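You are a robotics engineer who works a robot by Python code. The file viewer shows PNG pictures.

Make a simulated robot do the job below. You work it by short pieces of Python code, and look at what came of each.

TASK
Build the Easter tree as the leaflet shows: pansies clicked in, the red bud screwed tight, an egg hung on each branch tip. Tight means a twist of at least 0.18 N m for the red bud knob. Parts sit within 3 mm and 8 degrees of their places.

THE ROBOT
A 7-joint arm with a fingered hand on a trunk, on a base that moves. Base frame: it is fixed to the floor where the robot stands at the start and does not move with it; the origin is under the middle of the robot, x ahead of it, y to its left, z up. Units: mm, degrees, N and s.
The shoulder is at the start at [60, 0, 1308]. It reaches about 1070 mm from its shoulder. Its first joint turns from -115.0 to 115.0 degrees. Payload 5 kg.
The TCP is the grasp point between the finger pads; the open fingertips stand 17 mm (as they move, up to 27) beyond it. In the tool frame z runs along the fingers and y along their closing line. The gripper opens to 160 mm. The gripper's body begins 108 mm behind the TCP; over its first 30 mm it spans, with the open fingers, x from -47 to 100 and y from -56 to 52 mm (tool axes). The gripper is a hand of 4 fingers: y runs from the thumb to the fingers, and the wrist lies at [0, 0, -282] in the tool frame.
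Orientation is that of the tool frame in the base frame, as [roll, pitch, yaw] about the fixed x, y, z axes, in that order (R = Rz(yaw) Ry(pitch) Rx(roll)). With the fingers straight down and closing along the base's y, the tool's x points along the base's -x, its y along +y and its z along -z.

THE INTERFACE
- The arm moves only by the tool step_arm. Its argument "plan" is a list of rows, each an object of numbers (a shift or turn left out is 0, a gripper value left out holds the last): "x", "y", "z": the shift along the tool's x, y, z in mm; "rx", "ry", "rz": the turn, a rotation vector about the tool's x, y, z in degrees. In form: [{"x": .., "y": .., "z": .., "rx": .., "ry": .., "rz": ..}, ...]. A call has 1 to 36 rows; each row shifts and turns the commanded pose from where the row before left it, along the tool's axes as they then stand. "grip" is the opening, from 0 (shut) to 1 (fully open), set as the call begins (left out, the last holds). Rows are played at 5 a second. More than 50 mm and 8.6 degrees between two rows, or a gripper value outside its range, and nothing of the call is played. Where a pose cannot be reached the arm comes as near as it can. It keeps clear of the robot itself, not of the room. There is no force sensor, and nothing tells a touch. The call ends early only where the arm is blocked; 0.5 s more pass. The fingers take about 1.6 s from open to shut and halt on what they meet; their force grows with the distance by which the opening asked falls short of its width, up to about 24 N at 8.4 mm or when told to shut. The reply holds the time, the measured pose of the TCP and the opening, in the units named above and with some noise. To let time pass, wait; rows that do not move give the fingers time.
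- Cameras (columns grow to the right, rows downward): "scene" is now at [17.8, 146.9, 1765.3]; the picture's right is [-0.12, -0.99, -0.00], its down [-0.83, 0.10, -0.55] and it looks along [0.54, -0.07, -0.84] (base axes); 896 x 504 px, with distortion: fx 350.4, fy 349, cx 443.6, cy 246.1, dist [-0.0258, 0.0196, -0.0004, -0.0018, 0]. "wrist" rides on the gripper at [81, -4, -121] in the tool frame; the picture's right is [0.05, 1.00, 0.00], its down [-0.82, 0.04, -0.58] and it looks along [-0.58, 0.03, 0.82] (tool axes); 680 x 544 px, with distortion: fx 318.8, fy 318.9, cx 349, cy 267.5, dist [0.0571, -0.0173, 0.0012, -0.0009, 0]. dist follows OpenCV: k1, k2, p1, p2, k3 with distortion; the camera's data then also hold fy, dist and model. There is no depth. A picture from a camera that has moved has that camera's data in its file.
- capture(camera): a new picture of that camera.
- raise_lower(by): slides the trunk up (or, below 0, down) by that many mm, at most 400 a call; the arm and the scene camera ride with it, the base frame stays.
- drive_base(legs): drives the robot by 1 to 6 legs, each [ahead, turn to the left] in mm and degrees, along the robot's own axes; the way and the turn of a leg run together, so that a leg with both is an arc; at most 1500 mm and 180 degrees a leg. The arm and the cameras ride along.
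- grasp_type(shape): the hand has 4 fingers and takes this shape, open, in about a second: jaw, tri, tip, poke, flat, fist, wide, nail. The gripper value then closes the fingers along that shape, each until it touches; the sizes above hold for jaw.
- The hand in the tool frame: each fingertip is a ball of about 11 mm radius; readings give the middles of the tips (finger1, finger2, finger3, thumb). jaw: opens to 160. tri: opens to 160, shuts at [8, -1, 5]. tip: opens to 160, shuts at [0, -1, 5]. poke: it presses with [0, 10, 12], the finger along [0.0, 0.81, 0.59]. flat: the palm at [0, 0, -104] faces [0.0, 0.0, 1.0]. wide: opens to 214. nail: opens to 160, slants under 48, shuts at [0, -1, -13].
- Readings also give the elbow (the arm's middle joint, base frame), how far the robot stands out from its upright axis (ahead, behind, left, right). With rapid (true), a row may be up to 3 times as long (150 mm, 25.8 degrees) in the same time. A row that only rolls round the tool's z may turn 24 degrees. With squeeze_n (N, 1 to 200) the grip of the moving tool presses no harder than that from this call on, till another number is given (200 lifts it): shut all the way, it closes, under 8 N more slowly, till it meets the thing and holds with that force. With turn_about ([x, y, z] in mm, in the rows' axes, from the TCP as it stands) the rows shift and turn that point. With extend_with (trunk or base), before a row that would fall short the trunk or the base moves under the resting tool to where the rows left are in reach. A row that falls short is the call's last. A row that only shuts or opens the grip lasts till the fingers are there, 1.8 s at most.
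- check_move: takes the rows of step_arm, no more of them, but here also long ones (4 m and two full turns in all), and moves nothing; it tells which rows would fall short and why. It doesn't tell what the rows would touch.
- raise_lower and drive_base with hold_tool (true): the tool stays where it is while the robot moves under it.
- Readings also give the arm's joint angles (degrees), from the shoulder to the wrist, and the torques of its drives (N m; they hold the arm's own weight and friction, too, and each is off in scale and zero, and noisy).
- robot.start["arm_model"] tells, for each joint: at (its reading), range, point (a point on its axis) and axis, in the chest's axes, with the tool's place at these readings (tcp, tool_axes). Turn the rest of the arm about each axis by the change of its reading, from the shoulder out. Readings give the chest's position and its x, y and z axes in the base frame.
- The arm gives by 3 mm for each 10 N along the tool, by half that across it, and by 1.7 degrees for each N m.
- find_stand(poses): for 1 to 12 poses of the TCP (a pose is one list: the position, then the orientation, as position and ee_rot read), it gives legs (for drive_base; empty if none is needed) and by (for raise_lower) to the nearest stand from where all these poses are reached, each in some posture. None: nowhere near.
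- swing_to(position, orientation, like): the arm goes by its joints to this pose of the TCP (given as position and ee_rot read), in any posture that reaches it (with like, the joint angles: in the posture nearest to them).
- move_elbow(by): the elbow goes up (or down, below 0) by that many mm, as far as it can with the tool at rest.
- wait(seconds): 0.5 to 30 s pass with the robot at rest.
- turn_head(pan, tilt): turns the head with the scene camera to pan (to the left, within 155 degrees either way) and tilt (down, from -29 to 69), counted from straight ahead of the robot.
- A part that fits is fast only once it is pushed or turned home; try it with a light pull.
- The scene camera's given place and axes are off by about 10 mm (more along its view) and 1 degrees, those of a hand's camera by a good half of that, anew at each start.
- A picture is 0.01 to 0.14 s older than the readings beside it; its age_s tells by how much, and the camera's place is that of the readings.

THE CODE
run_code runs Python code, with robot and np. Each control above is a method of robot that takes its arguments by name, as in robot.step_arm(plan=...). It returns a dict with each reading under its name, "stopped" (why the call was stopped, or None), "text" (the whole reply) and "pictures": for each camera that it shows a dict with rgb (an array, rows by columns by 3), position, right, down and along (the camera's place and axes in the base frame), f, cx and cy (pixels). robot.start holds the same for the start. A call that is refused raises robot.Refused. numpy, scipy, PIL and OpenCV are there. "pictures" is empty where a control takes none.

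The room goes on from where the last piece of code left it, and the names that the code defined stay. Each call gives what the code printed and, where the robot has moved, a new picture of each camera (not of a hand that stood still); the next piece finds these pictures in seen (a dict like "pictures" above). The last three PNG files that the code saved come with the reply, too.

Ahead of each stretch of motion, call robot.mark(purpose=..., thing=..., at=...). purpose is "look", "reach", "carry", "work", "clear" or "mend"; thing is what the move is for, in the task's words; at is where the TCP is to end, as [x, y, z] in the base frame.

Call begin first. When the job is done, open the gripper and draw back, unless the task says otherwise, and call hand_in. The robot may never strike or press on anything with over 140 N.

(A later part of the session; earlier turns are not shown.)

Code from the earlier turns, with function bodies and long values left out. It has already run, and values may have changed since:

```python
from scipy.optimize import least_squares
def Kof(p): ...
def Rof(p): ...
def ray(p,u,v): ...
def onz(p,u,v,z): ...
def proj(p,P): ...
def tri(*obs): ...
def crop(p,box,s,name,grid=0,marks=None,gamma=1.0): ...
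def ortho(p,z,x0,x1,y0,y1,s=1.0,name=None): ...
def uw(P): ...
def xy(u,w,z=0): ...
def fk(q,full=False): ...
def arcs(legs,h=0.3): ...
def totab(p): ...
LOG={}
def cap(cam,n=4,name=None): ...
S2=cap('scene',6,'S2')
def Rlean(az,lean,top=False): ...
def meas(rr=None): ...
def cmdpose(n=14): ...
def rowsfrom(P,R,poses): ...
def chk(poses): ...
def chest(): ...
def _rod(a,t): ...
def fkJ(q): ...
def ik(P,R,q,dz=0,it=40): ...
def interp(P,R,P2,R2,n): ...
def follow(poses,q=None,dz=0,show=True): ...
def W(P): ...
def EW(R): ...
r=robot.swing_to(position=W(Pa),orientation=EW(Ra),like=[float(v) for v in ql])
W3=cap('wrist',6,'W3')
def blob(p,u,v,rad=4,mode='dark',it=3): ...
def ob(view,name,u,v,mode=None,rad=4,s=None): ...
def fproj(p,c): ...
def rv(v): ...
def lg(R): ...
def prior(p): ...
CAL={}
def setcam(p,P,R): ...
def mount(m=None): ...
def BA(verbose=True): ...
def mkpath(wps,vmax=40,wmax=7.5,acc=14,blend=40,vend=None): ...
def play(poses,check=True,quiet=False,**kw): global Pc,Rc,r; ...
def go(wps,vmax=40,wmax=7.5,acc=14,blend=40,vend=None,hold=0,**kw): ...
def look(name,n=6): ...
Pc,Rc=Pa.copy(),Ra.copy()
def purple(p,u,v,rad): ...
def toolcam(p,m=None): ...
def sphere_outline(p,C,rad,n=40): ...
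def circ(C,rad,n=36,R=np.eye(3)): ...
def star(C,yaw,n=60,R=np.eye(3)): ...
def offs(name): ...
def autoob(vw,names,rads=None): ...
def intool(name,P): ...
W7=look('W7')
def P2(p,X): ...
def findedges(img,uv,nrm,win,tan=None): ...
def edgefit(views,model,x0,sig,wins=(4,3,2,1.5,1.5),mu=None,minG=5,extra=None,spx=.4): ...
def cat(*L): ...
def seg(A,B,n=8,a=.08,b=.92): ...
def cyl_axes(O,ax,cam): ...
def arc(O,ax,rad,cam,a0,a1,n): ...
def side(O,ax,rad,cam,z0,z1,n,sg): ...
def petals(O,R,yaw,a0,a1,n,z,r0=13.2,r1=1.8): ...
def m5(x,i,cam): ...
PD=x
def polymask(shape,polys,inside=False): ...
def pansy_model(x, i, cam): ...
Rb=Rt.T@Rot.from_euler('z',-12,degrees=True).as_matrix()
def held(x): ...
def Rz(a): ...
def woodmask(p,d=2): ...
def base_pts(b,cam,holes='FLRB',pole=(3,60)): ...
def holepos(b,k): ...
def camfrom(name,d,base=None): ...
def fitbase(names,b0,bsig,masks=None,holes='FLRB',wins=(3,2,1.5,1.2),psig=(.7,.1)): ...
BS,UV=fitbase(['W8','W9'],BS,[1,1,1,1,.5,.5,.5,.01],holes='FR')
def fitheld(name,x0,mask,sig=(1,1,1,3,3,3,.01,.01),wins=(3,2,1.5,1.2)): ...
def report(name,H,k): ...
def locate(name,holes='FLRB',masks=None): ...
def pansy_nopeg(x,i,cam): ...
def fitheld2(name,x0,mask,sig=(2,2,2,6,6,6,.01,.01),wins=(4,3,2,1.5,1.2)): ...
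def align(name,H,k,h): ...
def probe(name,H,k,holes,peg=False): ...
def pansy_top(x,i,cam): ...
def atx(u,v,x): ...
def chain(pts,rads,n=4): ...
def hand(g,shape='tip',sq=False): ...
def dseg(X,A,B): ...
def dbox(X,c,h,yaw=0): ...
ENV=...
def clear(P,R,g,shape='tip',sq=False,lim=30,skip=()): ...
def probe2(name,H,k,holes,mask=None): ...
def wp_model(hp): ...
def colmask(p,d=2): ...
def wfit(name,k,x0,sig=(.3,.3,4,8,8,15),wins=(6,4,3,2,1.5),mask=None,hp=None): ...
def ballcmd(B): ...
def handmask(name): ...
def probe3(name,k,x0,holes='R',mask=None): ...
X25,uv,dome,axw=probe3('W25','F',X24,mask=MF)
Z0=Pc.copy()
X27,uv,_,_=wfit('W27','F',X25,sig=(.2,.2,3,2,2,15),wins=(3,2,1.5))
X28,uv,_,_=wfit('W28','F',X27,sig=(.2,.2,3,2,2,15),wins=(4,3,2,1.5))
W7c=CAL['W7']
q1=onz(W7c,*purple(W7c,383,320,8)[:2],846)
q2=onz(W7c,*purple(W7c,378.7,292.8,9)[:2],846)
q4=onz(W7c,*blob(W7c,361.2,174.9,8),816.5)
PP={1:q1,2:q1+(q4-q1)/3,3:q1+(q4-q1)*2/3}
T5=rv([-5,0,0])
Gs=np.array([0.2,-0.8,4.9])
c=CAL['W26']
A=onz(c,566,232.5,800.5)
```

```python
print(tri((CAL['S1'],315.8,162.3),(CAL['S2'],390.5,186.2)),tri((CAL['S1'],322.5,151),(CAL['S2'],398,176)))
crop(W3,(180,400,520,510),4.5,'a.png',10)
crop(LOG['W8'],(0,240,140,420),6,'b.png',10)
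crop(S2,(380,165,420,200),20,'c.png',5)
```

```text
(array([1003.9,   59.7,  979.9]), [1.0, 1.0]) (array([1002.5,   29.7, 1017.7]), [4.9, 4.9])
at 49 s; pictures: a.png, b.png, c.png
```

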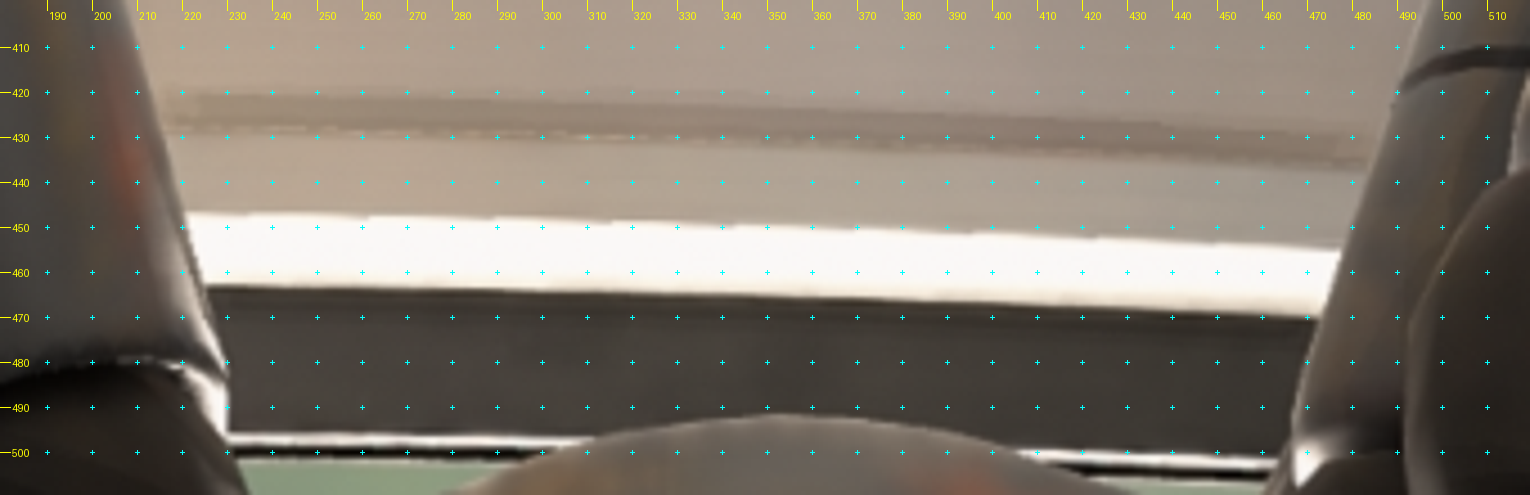

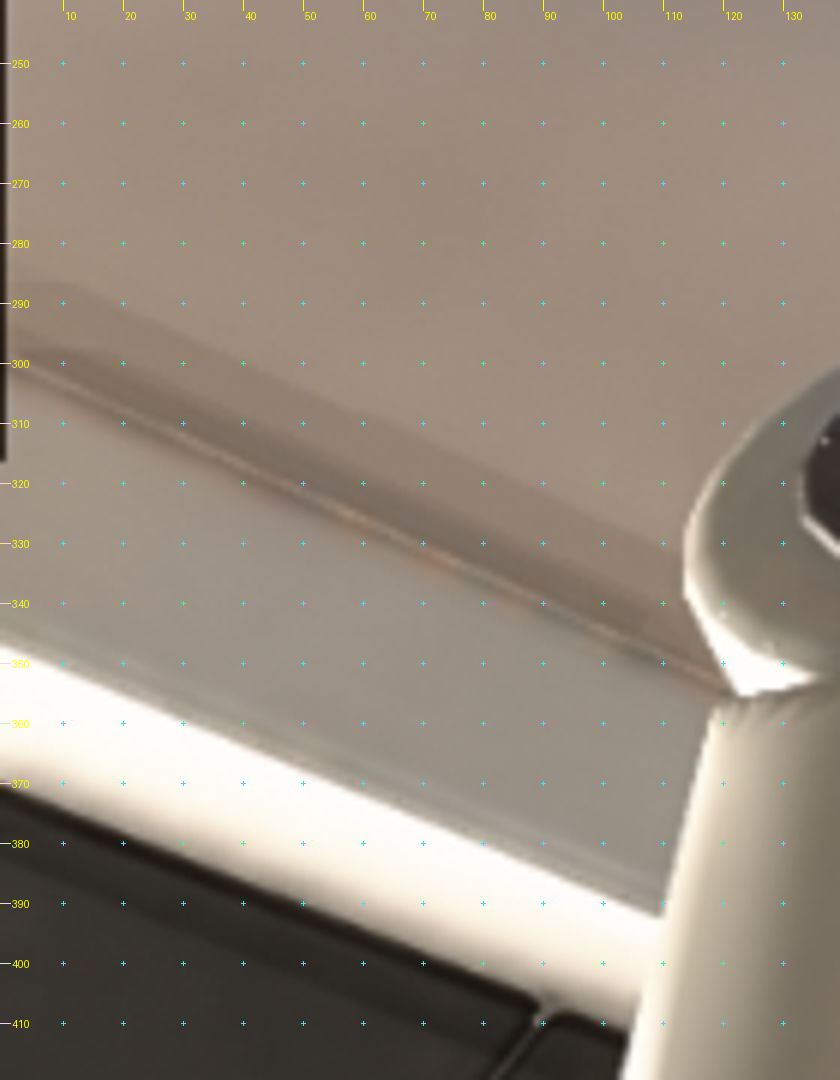

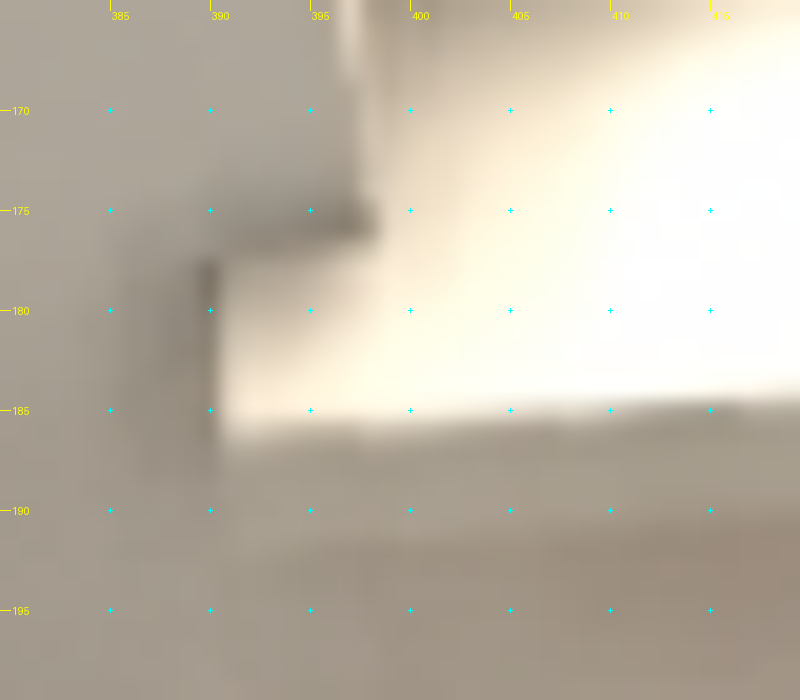

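```python
L=[('W3',230,447),('W3',350,450),('W3',470,454.6),('W8',5,349.2),('W8',100,388.8),('S2',395,186),('S2',530,174.6)]
def f(x):
    o=[]
    for vw,u,v in L:
        O,d=ray(CAL[vw],u,v);A=np.array([x[0],0,x[1]]);t=np.array([x[2],1,0]);n=np.cross(d,t);o.append((A-O)@n/np.linalg.norm(n))
    return o
s=least_squares(f,[1000,980,0]);print(s.x[:2],np.degrees(s.x[2]),s.fun)
zs=s.x[1];print(onz(CAL['S2'],390.3,186.4,zs),onz(CAL['S2'],390.3,177.4,zs),onz(CAL['S2'],398.3,176.3,zs),onz(CAL['S2'],398.5,157,zs))
for vw,u,v in [('W8',50,322.5),('W3',350,431)]:
    O,d=ray(CAL[vw],u,v);print(O+d*(s.x[0]-O[0])/d[0])
```

```text
[1007.4  976.8] -0.23057157674106193 [ 0.3 -0.3  0.1  0.  -0.1  0.  -0. ]
[1007.1   61.4  976.8] [1045.    60.6  976.8] [1046.9   35.6  976.8] [1133.6   32.1  976.8]
[1007.4  -70.9  949.5]
[1007.4 -409.   950.1]
at 49 s; pictures: none, as the robot has not moved
```

```python
ENV['sill']=lambda X:dbox(X,[1107,-540,963.5],[100,602,13.5])
ENV['wall']=lambda X:np.minimum(np.minimum(dbox(X,[1245,1035,1000],[200,1000,1000]),dbox(X,[1245,-500,477],[200,1000,500])),1125-X[:,0])
ENV['figs']=lambda X:dbox(X,[612,-115,842],[100,133,42],-2)
ENV['eggs']=lambda X:dbox(X,[562,-712,835],[82,84,37],-2)
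print(tri((CAL['S1'],273.5,185),(CAL['S2'],336.3,204)),tri((CAL['S1'],316,273),(CAL['S2'],351.8,297)),tri((CAL['S1'],102.5,239.5),(CAL['S2'],177.3,208)),onz(CAL['S2'],358.4,244.6,800))
def pathclear(ps,g,shape='tip',sq=False,lim=12,skip=()):
    o={}
    for P,R in ps:
        for k,v in clear(P,R,g,shape,sq,lim,skip).items(): o[k]=min(o.get(k,99),v)
    return o
Rk=Rlean(92,15)@T5
Pk=PP[3]+[0,0,15]-Rk@Gs
ps=mkpath([(Pc+[-6,-3,40],Rc),(np.array([700,-110,945.]),Rlean(55,15)@T5),(Pk+[10,40,90],Rk),(Pk+[0,0,38],Rk)],blend=45)
print(len(ps),pathclear(ps,36))
robot.mark(purpose='reach',thing='pansy',at=W(Pk))
play([(Pc,Rc)]+ps,grip=38/160)
W29=look('W29')
crop(W29,(280,130,440,340),5,'a.png',10,marks=proj(W29,[PP[k]+[0,0,29.5] for k in PP]))
```

```text
(array([ 882. ,  195.5, 1060.4]), [0.1, 0.1]) (array([734. , 209.1, 797.2]), [0.4, 0.4]) (array([ 912.3,  612.6, 1063.2]), [0.2, 0.2]) [922.8 193.3 800. ]
19 {'thumb-pF': 3.7, 'finger-pF': 6.3}
t 56.4 20 rows; cmd [ 578.6 -454.   874.3] err [ 0.2 -1.5 -0.5] [0.29, 0.3, 0.18] open 37.4 q [22.3, 59.3, -32.5, 112.2, -112.6, -51.7, -82.3] tips [-0.1, 28.6, 6.7] [0.1, -32.3, 4.6]
at 56 s; pictures: scene, wrist, a.png
```

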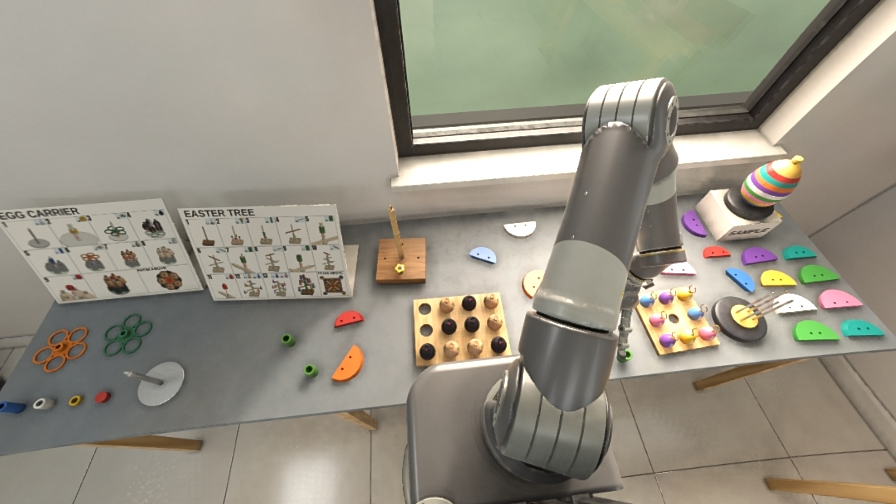

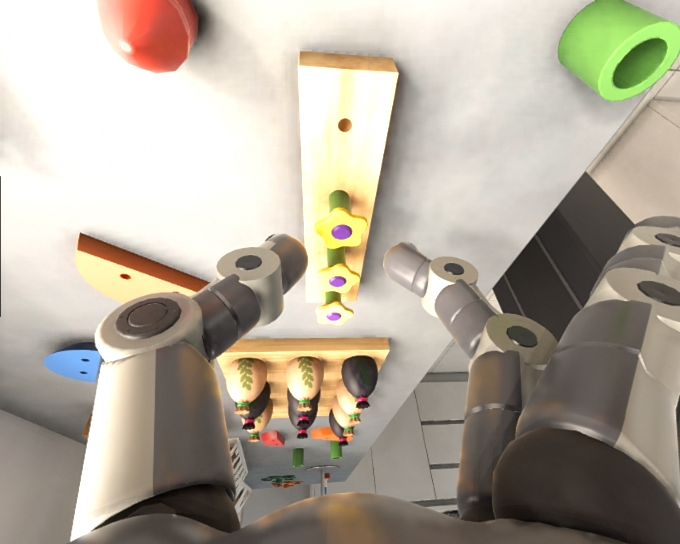

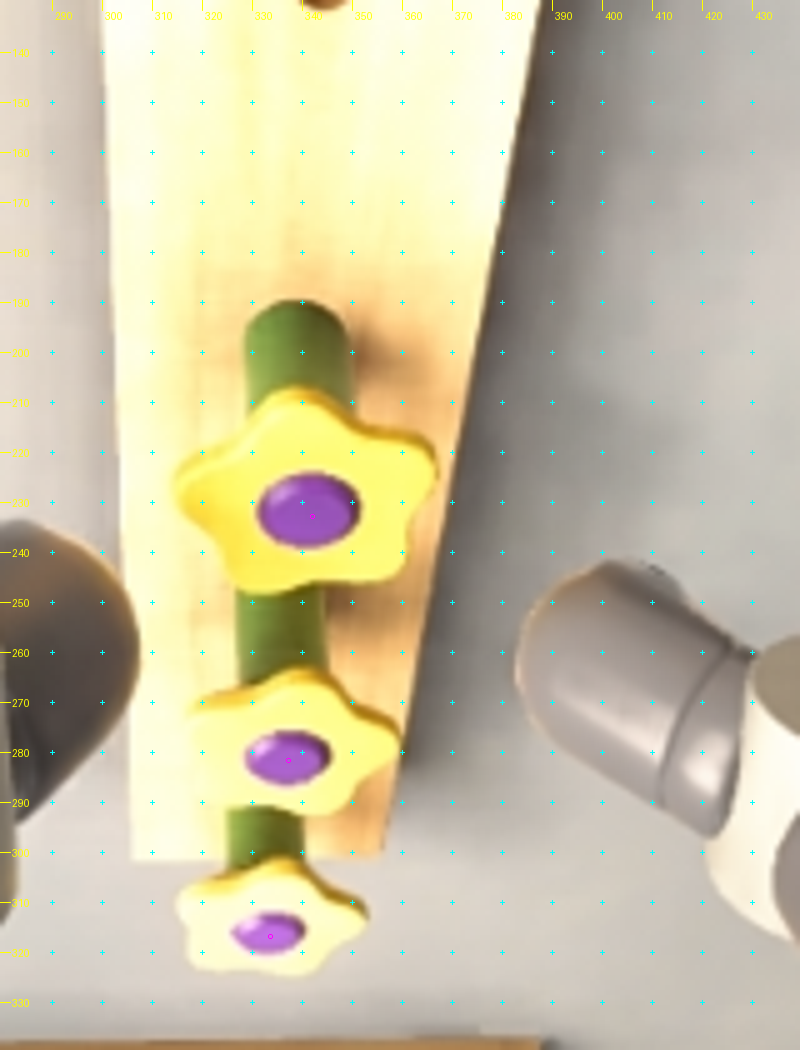

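```python
def strip_model(k,empty):
    def m(x,i,cam):
        R=Rz(x[3]);O=x[:3];C=[O+R@[sx*91.9,sy*21.95,0] for sx,sy in((-1,-1),(-1,1),(1,1),(1,-1))];ez=np.array([0,0,1.])
        L=[seg(C[0],C[1],14),seg(C[1],C[2],24,.02,.7),seg(C[3],C[0],24,.3,.98),seg(C[0]-ez*16.9,C[1]-ez*16.9,10)]
        for j in empty: L.append(arc(O+R@[67.4-(j-1)*44.93,0,0],ez,3.4,cam,0,337.5,16))
        B=O+R@[67.4-(k-1)*44.93,0,0]+[x[5],x[6],0];a=np.degrees(np.arctan2(*(cam['position']-B)[[1,0]]))
        L+=[petals(B,np.eye(3),x[4],a+80,a+280,40,PD[3],PD[5],PD[6]),petals(B,np.eye(3),x[4],a-60,a+60,24,PD[4],PD[5],PD[6]),arc(B,ez,PD[7],cam,-80,80,14),arc(B+ez*PD[3],ez,PD[8],cam,-80,80,12),arc(B+ez*PD[9],ez,PD[10],cam,110,250,12)]
        return cat(*L)
    return m
def fitstrip(name,k,empty,x0,mask=None):
    c=dict(CAL[name])
    if mask is not None:c['mask']=mask
    x,sd,UV,st=edgefit([c],strip_model(k,empty),x0,[2,2,1.5,2,15,.25,.25],wins=(5,4,3,2,1.5,1.2),minG=4,mu=np.r_[x0[:5],0,0])
    B=x[:3]+Rz(x[3])@[67.4-(k-1)*44.93,0,0]+[x[5],x[6],0];print(np.round(x,2).tolist(),np.round(sd[:3],2).tolist(),st,'stem base',B,'in tool',intool(name,B+[0,0,15]));return x,B,UV[0]
ST,B3,uv=fitstrip('W29',3,[4],np.array([578.3,-430.5,816.5,91.65,-16,0,0]))
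crop(W29,(270,40,420,320),4,'a.png',20,marks=uv);print(np.round(offs('W29'),2).tolist())
```

```text
[578.3, -430.35, 815.94, 91.69, -6.56, 0.22, 0.14] [0.05, 0.07, 0.16] [(188, 190, 0.15)] stem base [ 579.2 -452.7  815.9] in tool [ 9.1 -4.  42. ]
[[0.5, -1.04, -0.29], [0.31, 0.18, 0.08]]
at 56 s; pictures: a.png
```

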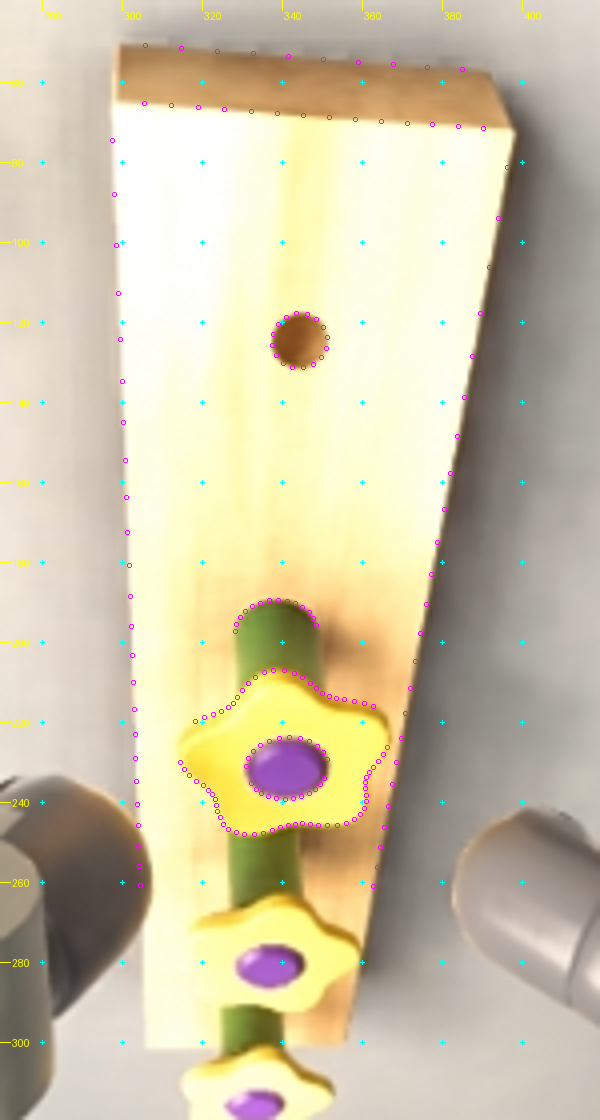

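```python
def togo(name,Pw,G,R=None):
    "commanded position that brings tool point G onto world point Pw, given the measured offset in this view"
    dP,dr=offs(name);R=Rc if R is None else R;return np.array(Pw)-rv(dr)@R@G-dP
Pk=togo('W29',B3+[0,0,15],Gs)
go([(Pk+[0,0,25],Rc),(Pk,Rc)],vmax=15,acc=7,vend=3,blend=10)
W30=look('W30')
MH=polymask(W7['rgb'].shape,[[(0,300),(230,240),(280,228),(312,250),(312,280),(280,330),(240,544),(0,544)],[(378,255),(398,236),(480,250),(680,200),(680,544),(450,544),(450,340),(380,280)]])
ST,B3,uv=fitstrip('W30',3,[4],ST,MH)
crop(W30,(270,140,420,340),5,'a.png',20,marks=uv);print(np.round(offs('W30'),2).tolist())
```

```text
t 58.0 6 rows; cmd [ 578.4 -452.8  836.1] err [-0.4 -0.2 -0.4] [0.3, 0.11, 0.13] open 37.4 q [23.9, 63.8, -30.0, 110.0, -110.4, -48.9, -85.0] tips [-0.1, 28.6, 6.7] [0.1, -32.3, 4.6]
[578.06, -430.58, 815.64, 91.67, -6.65, 0.15, 0.26] [0.06, 0.06, 0.11] [(178, 190, 0.21)] stem base [ 578.9 -452.8  815.6] in tool [ 1.3 -0.8  5.9]
[[0.21, -0.33, 0.67], [0.29, 0.04, 0.06]]
at 58 s; pictures: scene, wrist, a.png
```

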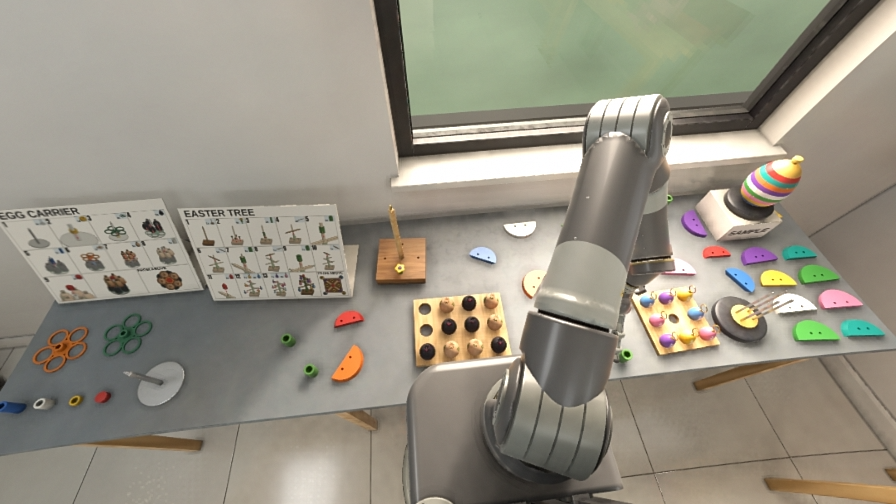

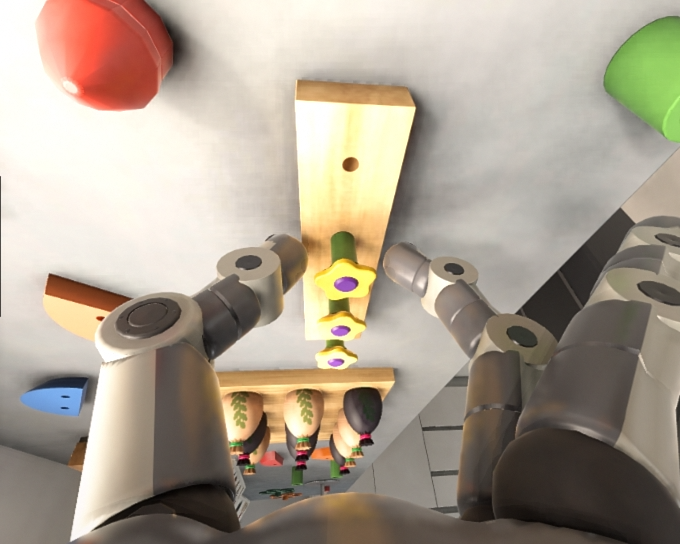

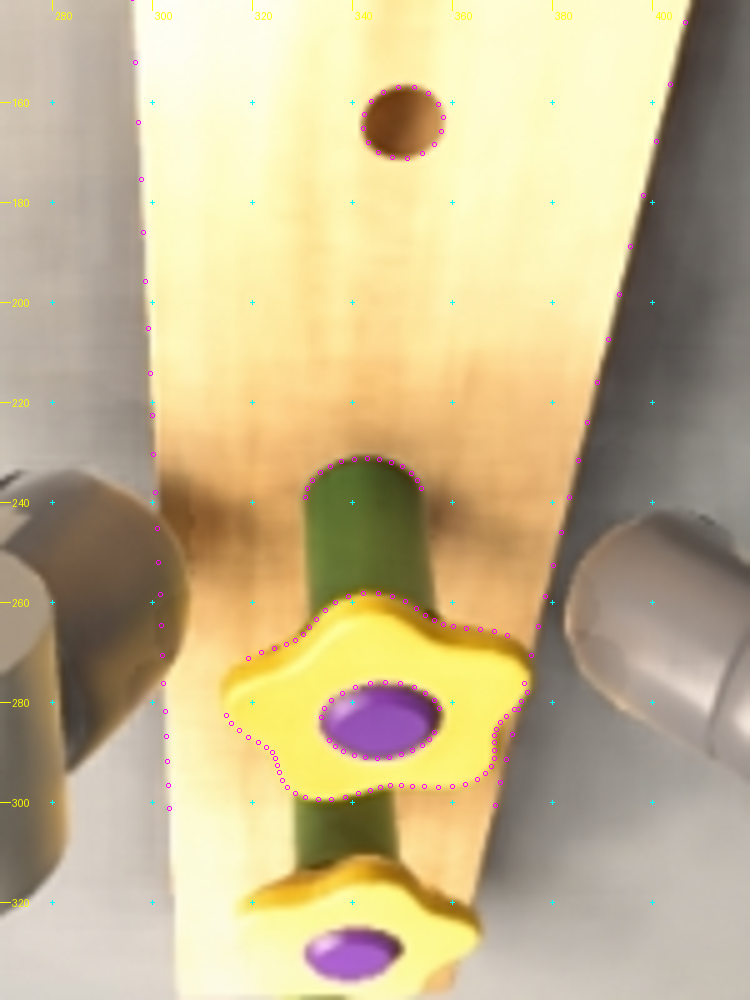

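```python
e=intool('W30',B3+[0,0,15])-[0.4,-0.8,4.9]
P1=Pc+Rc@e
play([(P1,Rc)]*5,grip=0,squeeze_n=7.5)
W31=look('W31')
def startheld(name,B,yaw):
    global Rb
    P,R=CAL[name]['tool'];Rb=R.T@Rz(yaw);return np.r_[intool(name,B+[0,0,27.2]),0,0,0,13.7,2.95]
Hh=startheld('W30',B3,ST[4]);Hh[:3]-=e
MK=np.ones(W7['rgb'].shape[:2],bool)
def pansy_stem(x,i,cam):
    R=rv(x[3:6])@Rb;ax=R[:,2];O=x[:3]-ax*27.2;e=R.T@(cam['position']-O);a=np.degrees(np.arctan2(e[1],e[0]))
    return cat(petals(O,R,0,a+100,a+260,40,PD[3],PD[5],PD[6]),petals(O,R,0,a-55,a+55,28,PD[4],PD[5],PD[6]),arc(O,ax,PD[7],cam,-75,75,16),
      arc(O+ax*PD[3],ax,PD[8],cam,-80,80,12),arc(O+ax*PD[9],ax,PD[10],cam,110,250,12),side(O,ax,x[7],cam,-x[6]+2,-5,5,1),side(O,ax,x[7],cam,-x[6]+2,-5,5,-1),arc(O-ax*x[6],ax,x[7]-.4,cam,-60,60,7))
def fith(name,x0,peg=True,sig=(1.5,1.5,1.5,6,6,10,.01,.01),wins=(5,4,3,2,1.5,1.2)):
    tc=toolcam(LOG[name]);m=pansy_stem if peg else (lambda x,i,c:tuple(a[:-17] for a in pansy_stem(x,i,c)))
    x,sd,UV,st=edgefit([tc],m,x0,sig,wins=wins);print('held',np.round(x[:6],2).tolist(),st);return x,UV[0]
H31,uv=fith('W31',Hh,False);print(Hh)
crop(W31,(290,200,410,320),8,'a.png',10,marks=uv)
```

```text
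t 59.4 5 rows; cmd [ 578.3 -453.4  834.8] err [ 0.3 -0.1  2. ] [0.3, 0.01, 0.1] open 18.7 q [24.0, 63.9, -29.9, 109.9, -110.4, -48.9, -85.0] tips [0.2, 21.8, 7.4] [0.1, -21.4, 3.6]
held [-2.5, 1.01, -6.33, 0.16, 0.09, 0.15] [(107, 108, 0.22)]
[-2.8  0.2 -6.8  0.   0.   0.  13.7  3. ]
at 59 s; pictures: scene, wrist, a.png
```

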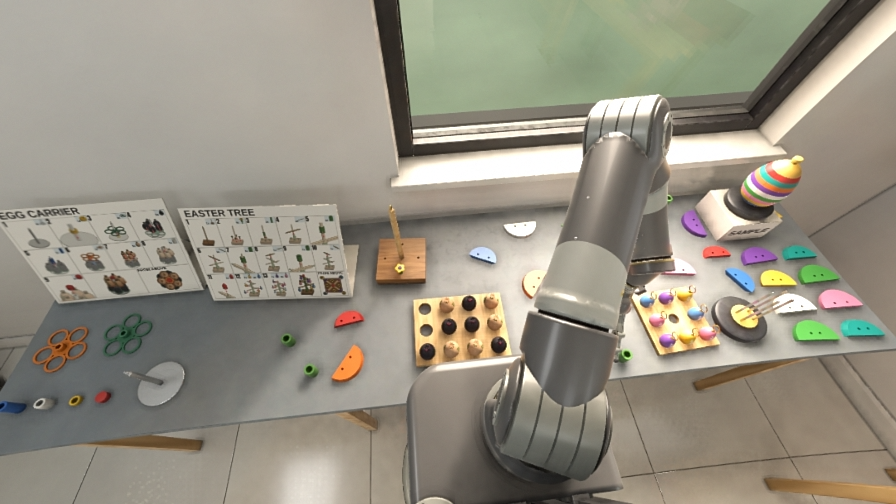

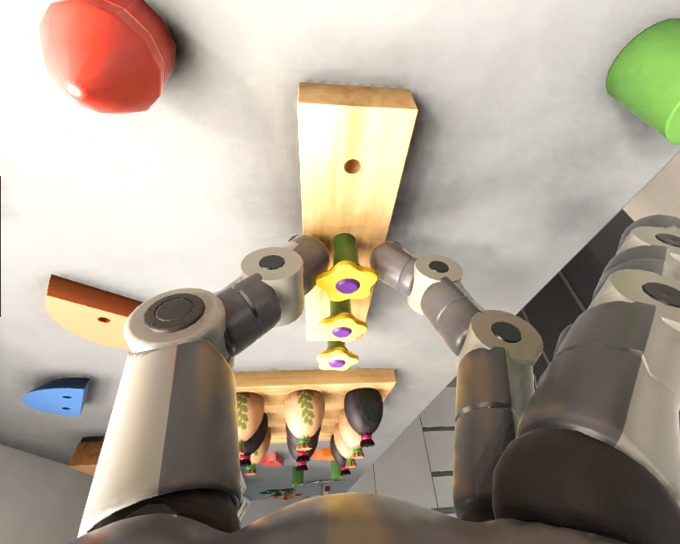

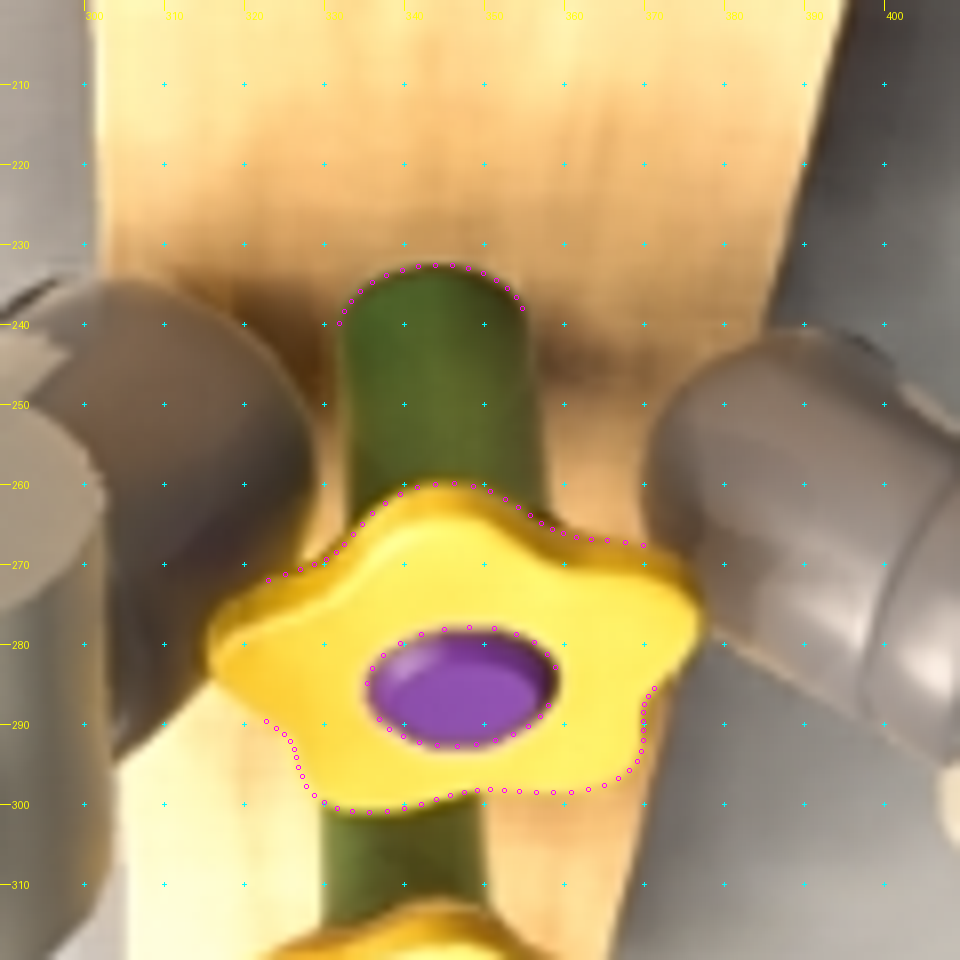

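```python
W32=look('W32');H32,uv=fith('W32',H31,False)
crop(W32,(290,200,410,320),8,'a.png',10,marks=uv);print(r['text'])
```

```text
held [-2.49, 1.01, -6.34, 0.15, 0.09, 0.09] [(107, 108, 0.22)]
time: 59.4
position: [712.4, -181.4, 836.8]
ee_rot: [175.0, 15.3, -64.1]
opening: 18.7
shape: tip
fingertips: [[30.3, 123.0, -13.0], [0.2, 21.8, 7.4], [-30.0, 122.9, -13.4], [0.1, -21.4, 3.6]]
joint angles: [24.0, 63.9, -29.9, 109.9, -110.4, -48.9, -85.0]
joint torques: [1.07, -20.88, -6.71, -1.04, -0.26, -0.11, 0.08]
elbow: [711.0, -45.0, 1448.9]
joints allow a turn about the tool's z of: [260.0, -120.0]
trunk travel left (down, up): [-917.0, 73.0]
robot x, y, heading: [288.4, -49.8, 24.3]
stands out: [463.0, 302.0, 345.0, 433.0]
chest position: [291.4, -51.0, 1306.8]
chest axes: [[0.913, 0.408, 0.0002], [-0.408, 0.913, 0.0], [-0.0002, 0.0, 1.0]]
head pan, tilt: [-6.9, 56.9]
at 59 s; pictures: a.png
```

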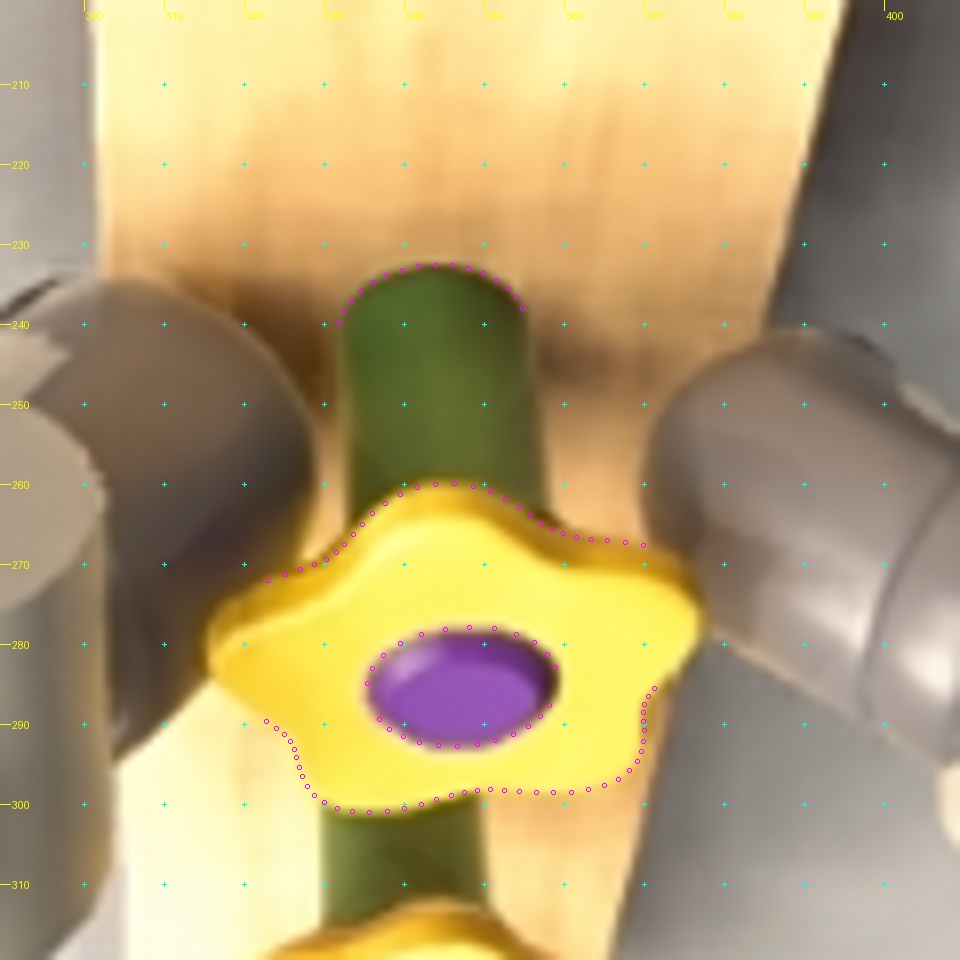

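```python
play([(Pc,Rc)],grip=0)
W33=look('W33');H33,uv=fith('W33',H31,False)
crop(W33,(290,200,410,320),8,'a.png',10,marks=uv);print(r['fingertips'])
```

```text
t 60.1 1 rows; cmd [ 578.3 -453.4  834.8] err [ 0.3 -0.2  1.5] [0.3, 0.11, 0.13] open 16.0 q [24.0, 63.9, -29.9, 109.8, -110.3, -48.8, -85.0] tips [-0.1, 16.0, 4.8] [-0.6, -19.1, 3.3]
held [-2.89, 1.17, -7.15, -3.51, -0.09, 2.27] [(108, 108, 0.22)]
[[30.1, 106.9, -1.7], [-0.1, 16.0, 4.8], [-29.8, 106.7, -2.8], [-0.6, -19.1, 3.3]]
at 60 s; pictures: scene, wrist, a.png
```

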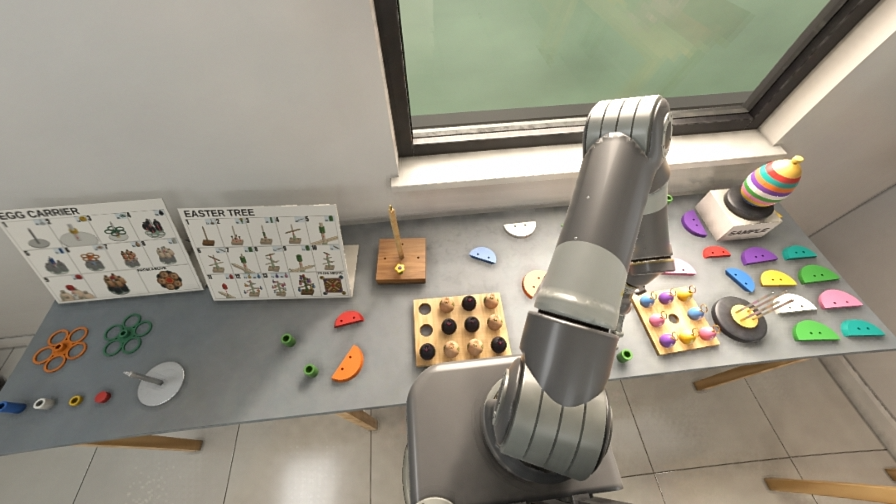

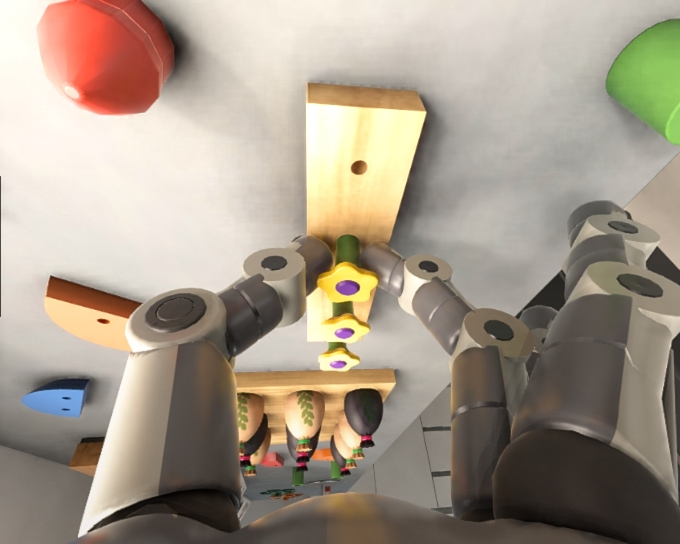

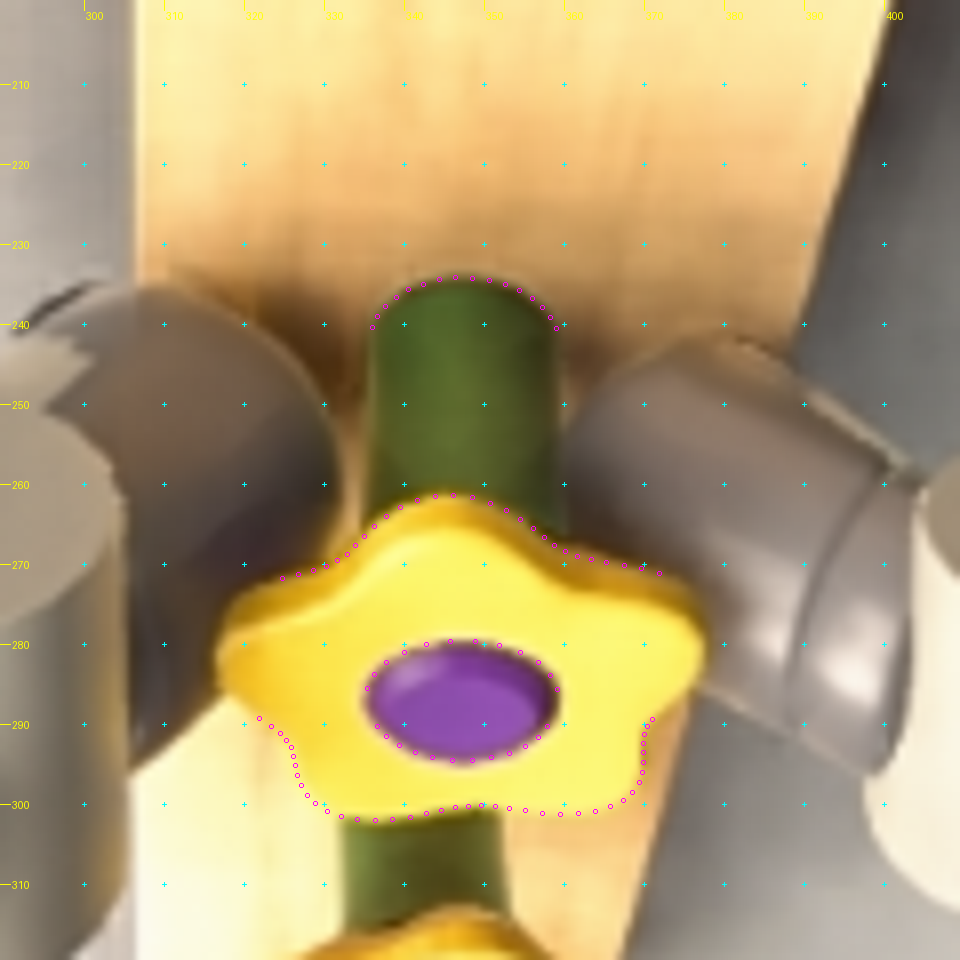

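```python
robot.mark(purpose='carry',thing='pansy',at=W(holepos(BS,'B')+[0,0,24]))
t,Rh=held(H33);axw=(Rc@Rh)[:,2]
go([(Pc+axw*16,Rc),(Pc+axw*16+[0,0,30],Rc)],vmax=15,acc=5)
W34=look('W34');H34,uv=fith('W34',H33)
crop(W34,(290,100,410,320),5,'a.png',10,marks=uv);print(r['fingertips'])
```

```text
t 62.0 7 rows; cmd [ 579.4 -453.2  880.8] err [1.  0.3 1.8] [0.1, 0.0, 0.1] open 12.4 q [21.6, 58.3, -33.0, 112.9, -112.9, -51.8, -81.9] tips [0.4, 14.9, 5.7] [-0.6, -18.7, 4.1]
held [-3.49, 1.37, -6.78, 1.76, 0.6, 0.42] [(118, 125, 0.34)]
[[30.4, 107.6, -1.9], [0.4, 14.9, 5.7], [-30.1, 108.0, -1.5], [-0.6, -18.7, 4.1]]
at 62 s; pictures: scene, wrist, a.png
```

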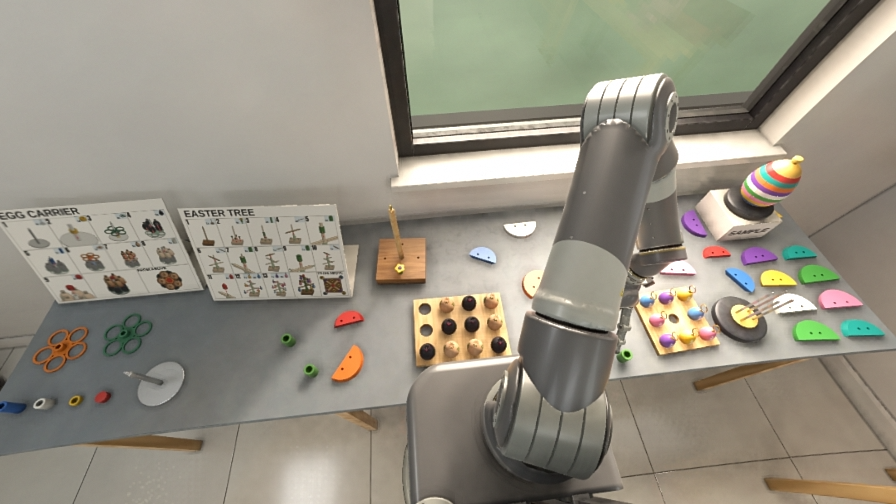

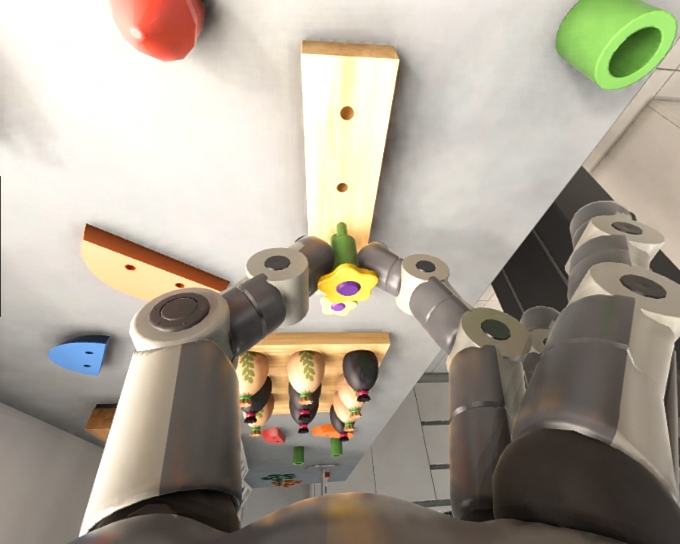

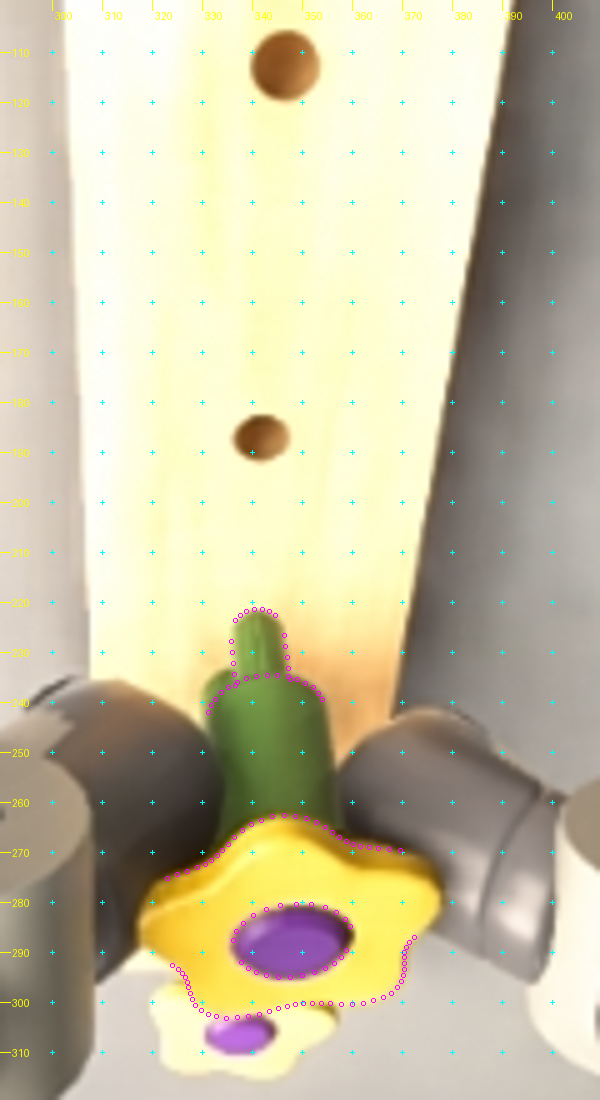

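```python
def Rup(H,az):
    t,Rh=held(H);ax=Rh[:,2];f=np.array([-1.,0,0]);f-=ax*(f@ax);f/=np.linalg.norm(f);B=np.stack([f,np.cross(ax,f),ax],1);return Rz(az)@B.T
t,Rh=held(H34)
for az in (110,115,120,125,130,135):
    R=Rup(H34,az);o=[]
    for d in (25,-12.7):
        P=holepos(BS,'B')+[0,0,d]-R@t;o.append(clear(P,R,10,sq=True,lim=14))
    P=holepos(BS,'B')+[0,0,41]-R@[0,8.7,6]
    print(az,o,'| open',clear(holepos(BS,'B')+[0,0,-10]-R@t,R,34,lim=14),'| press',clear(P,R,0,sq=True,lim=14))
```

```text
110 [{'finger-pole': 9.6, 'f3-pole': -6.5, 'body-pole': 8.4}, {'thumb-base': 2.1, 'finger-pole': 9.6, 'finger-base': 6.0, 'f1-base': 7.4, 'f3-pole': -6.5, 'f3-pF': -4.3, 'body-pole': 8.4}] | open {'thumb-base': 4.0, 'finger-pole': 5.5, 'finger-base': 10.0, 'f3-pole': -4.2, 'body-pole': 8.4} | press {'f3-pole': -9.2}
115 [{'finger-pole': 12.2, 'f3-pole': -2.0, 'body-pole': 10.4}, {'thumb-base': 2.1, 'finger-pole': 12.2, 'finger-base': 6.0, 'f1-base': 7.4, 'f3-pole': -2.0, 'f3-pF': 2.8, 'body-pole': 10.4}] | open {'thumb-base': 3.7, 'finger-pole': 9.2, 'finger-base': 10.0, 'f3-pole': -0.0, 'body-pole': 10.4} | press {'f3-pole': -4.8}
120 [{'f3-pole': 2.5, 'body-pole': 12.5}, {'thumb-base': 2.1, 'finger-base': 6.0, 'f1-base': 8.0, 'f3-pole': 2.5, 'f3-pF': 10.7, 'body-pole': 12.5}] | open {'thumb-base': 3.5, 'finger-pole': 12.6, 'finger-base': 10.0, 'f3-pole': 4.1, 'body-pole': 12.5} | press {'f3-pole': -0.5, 'cam-sill': 8.7}
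125 [{'f3-pole': 7.0, 'cam-sill': 12.8}, {'thumb-base': 2.1, 'finger-base': 6.0, 'f1-base': 9.7, 'f3-pole': 7.0, 'cam-sill': 8.0}] | open {'thumb-base': 3.4, 'finger-base': 10.0, 'f3-pole': 8.3, 'cam-sill': 8.0} | press {'f3-pole': 3.6, 'cam-sill': 1.9}
130 [{'f3-pole': 11.1, 'cam-sill': 6.2}, {'thumb-base': 2.1, 'finger-base': 6.0, 'f1-base': 12.0, 'f3-pole': 11.1, 'body-sill': 13.1, 'cam-sill': 1.2}] | open {'thumb-base': 3.4, 'finger-base': 10.0, 'f3-pole': 12.3, 'cam-sill': 1.2} | press {'f3-pole': 7.7, 'body-sill': 13.2, 'cam-sill': -3.3}
135 [{'cam-sill': 0.4}, {'thumb-base': 2.1, 'finger-base': 6.0, 'body-sill': 11.8, 'cam-sill': -4.8}] | open {'thumb-base': 3.4, 'finger-base': 10.0, 'body-sill': 13.2, 'cam-sill': -4.8} | press {'f3-pole': 11.7, 'body-sill': 12.7, 'cam-sill': -5.7}
at 62 s; pictures: none, as the robot has not moved
```

```python
ENV['leaf']=lambda X:np.minimum(dbox((X-[734,209,800])@Rz(-4)@rv([0,-60.3,0]),[151,212,0],[151,212,3]),dbox(X,[828,410,801],[95,212,2],-4))
Rr=Rup(H34,123);Ph=holepos(BS,'B')+[0,0,14]-Rr@t
ps=mkpath([(Pc+[30,25,50],Rup(H34,97)),(Ph+[-25,-130,45],Rup(H34,118)),(Ph+[0,-35,15],Rr,20),(Ph,Rr)],blend=50,vend=6)
print(len(ps),pathclear(ps,10,sq=True))
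play(ps)
W35=look('W35');uvb=locate('W35','BR');H35,uv=fith('W35',H34);report('W35',H35,'B');print(np.round(offs('W35'),2).tolist())
crop(W35,(130,60,560,400),3,'a.png',20,marks=np.vstack([uv,uvb]))
```

```text
21 {'f3-pole': 5.2, 'cam-sill': 12.0}
t 66.6 21 rows; cmd [888.4  46.2 882.4] err [0.4 1.2 1.3] [0.33, -0.01, 0.05] open 11.9 q [-26.0, 70.7, -21.4, 68.4, -120.7, -71.9, -22.3] tips [0.4, 15.8, 6.5] [-0.6, -18.7, 4.1]
[835.41, 51.02, 834.76, -4.31, 74.38, 51.81, 3.39, 6.0] [(121, 152, 0.17)] [[-0.77, 1.4, 0.42, -0.08, 0.01, -0.04]]
held [-3.17, 1.28, -7.12, 2.57, 0.61, 0.9] [(124, 125, 0.23)]
tip-hole [0.2, 1.58, 15.6] lean deg [-0.6, -0.6]
[[-0.54, 1.48, 1.37], [0.26, 0.01, -0.13]]
at 67 s; pictures: scene, wrist, a.png
```

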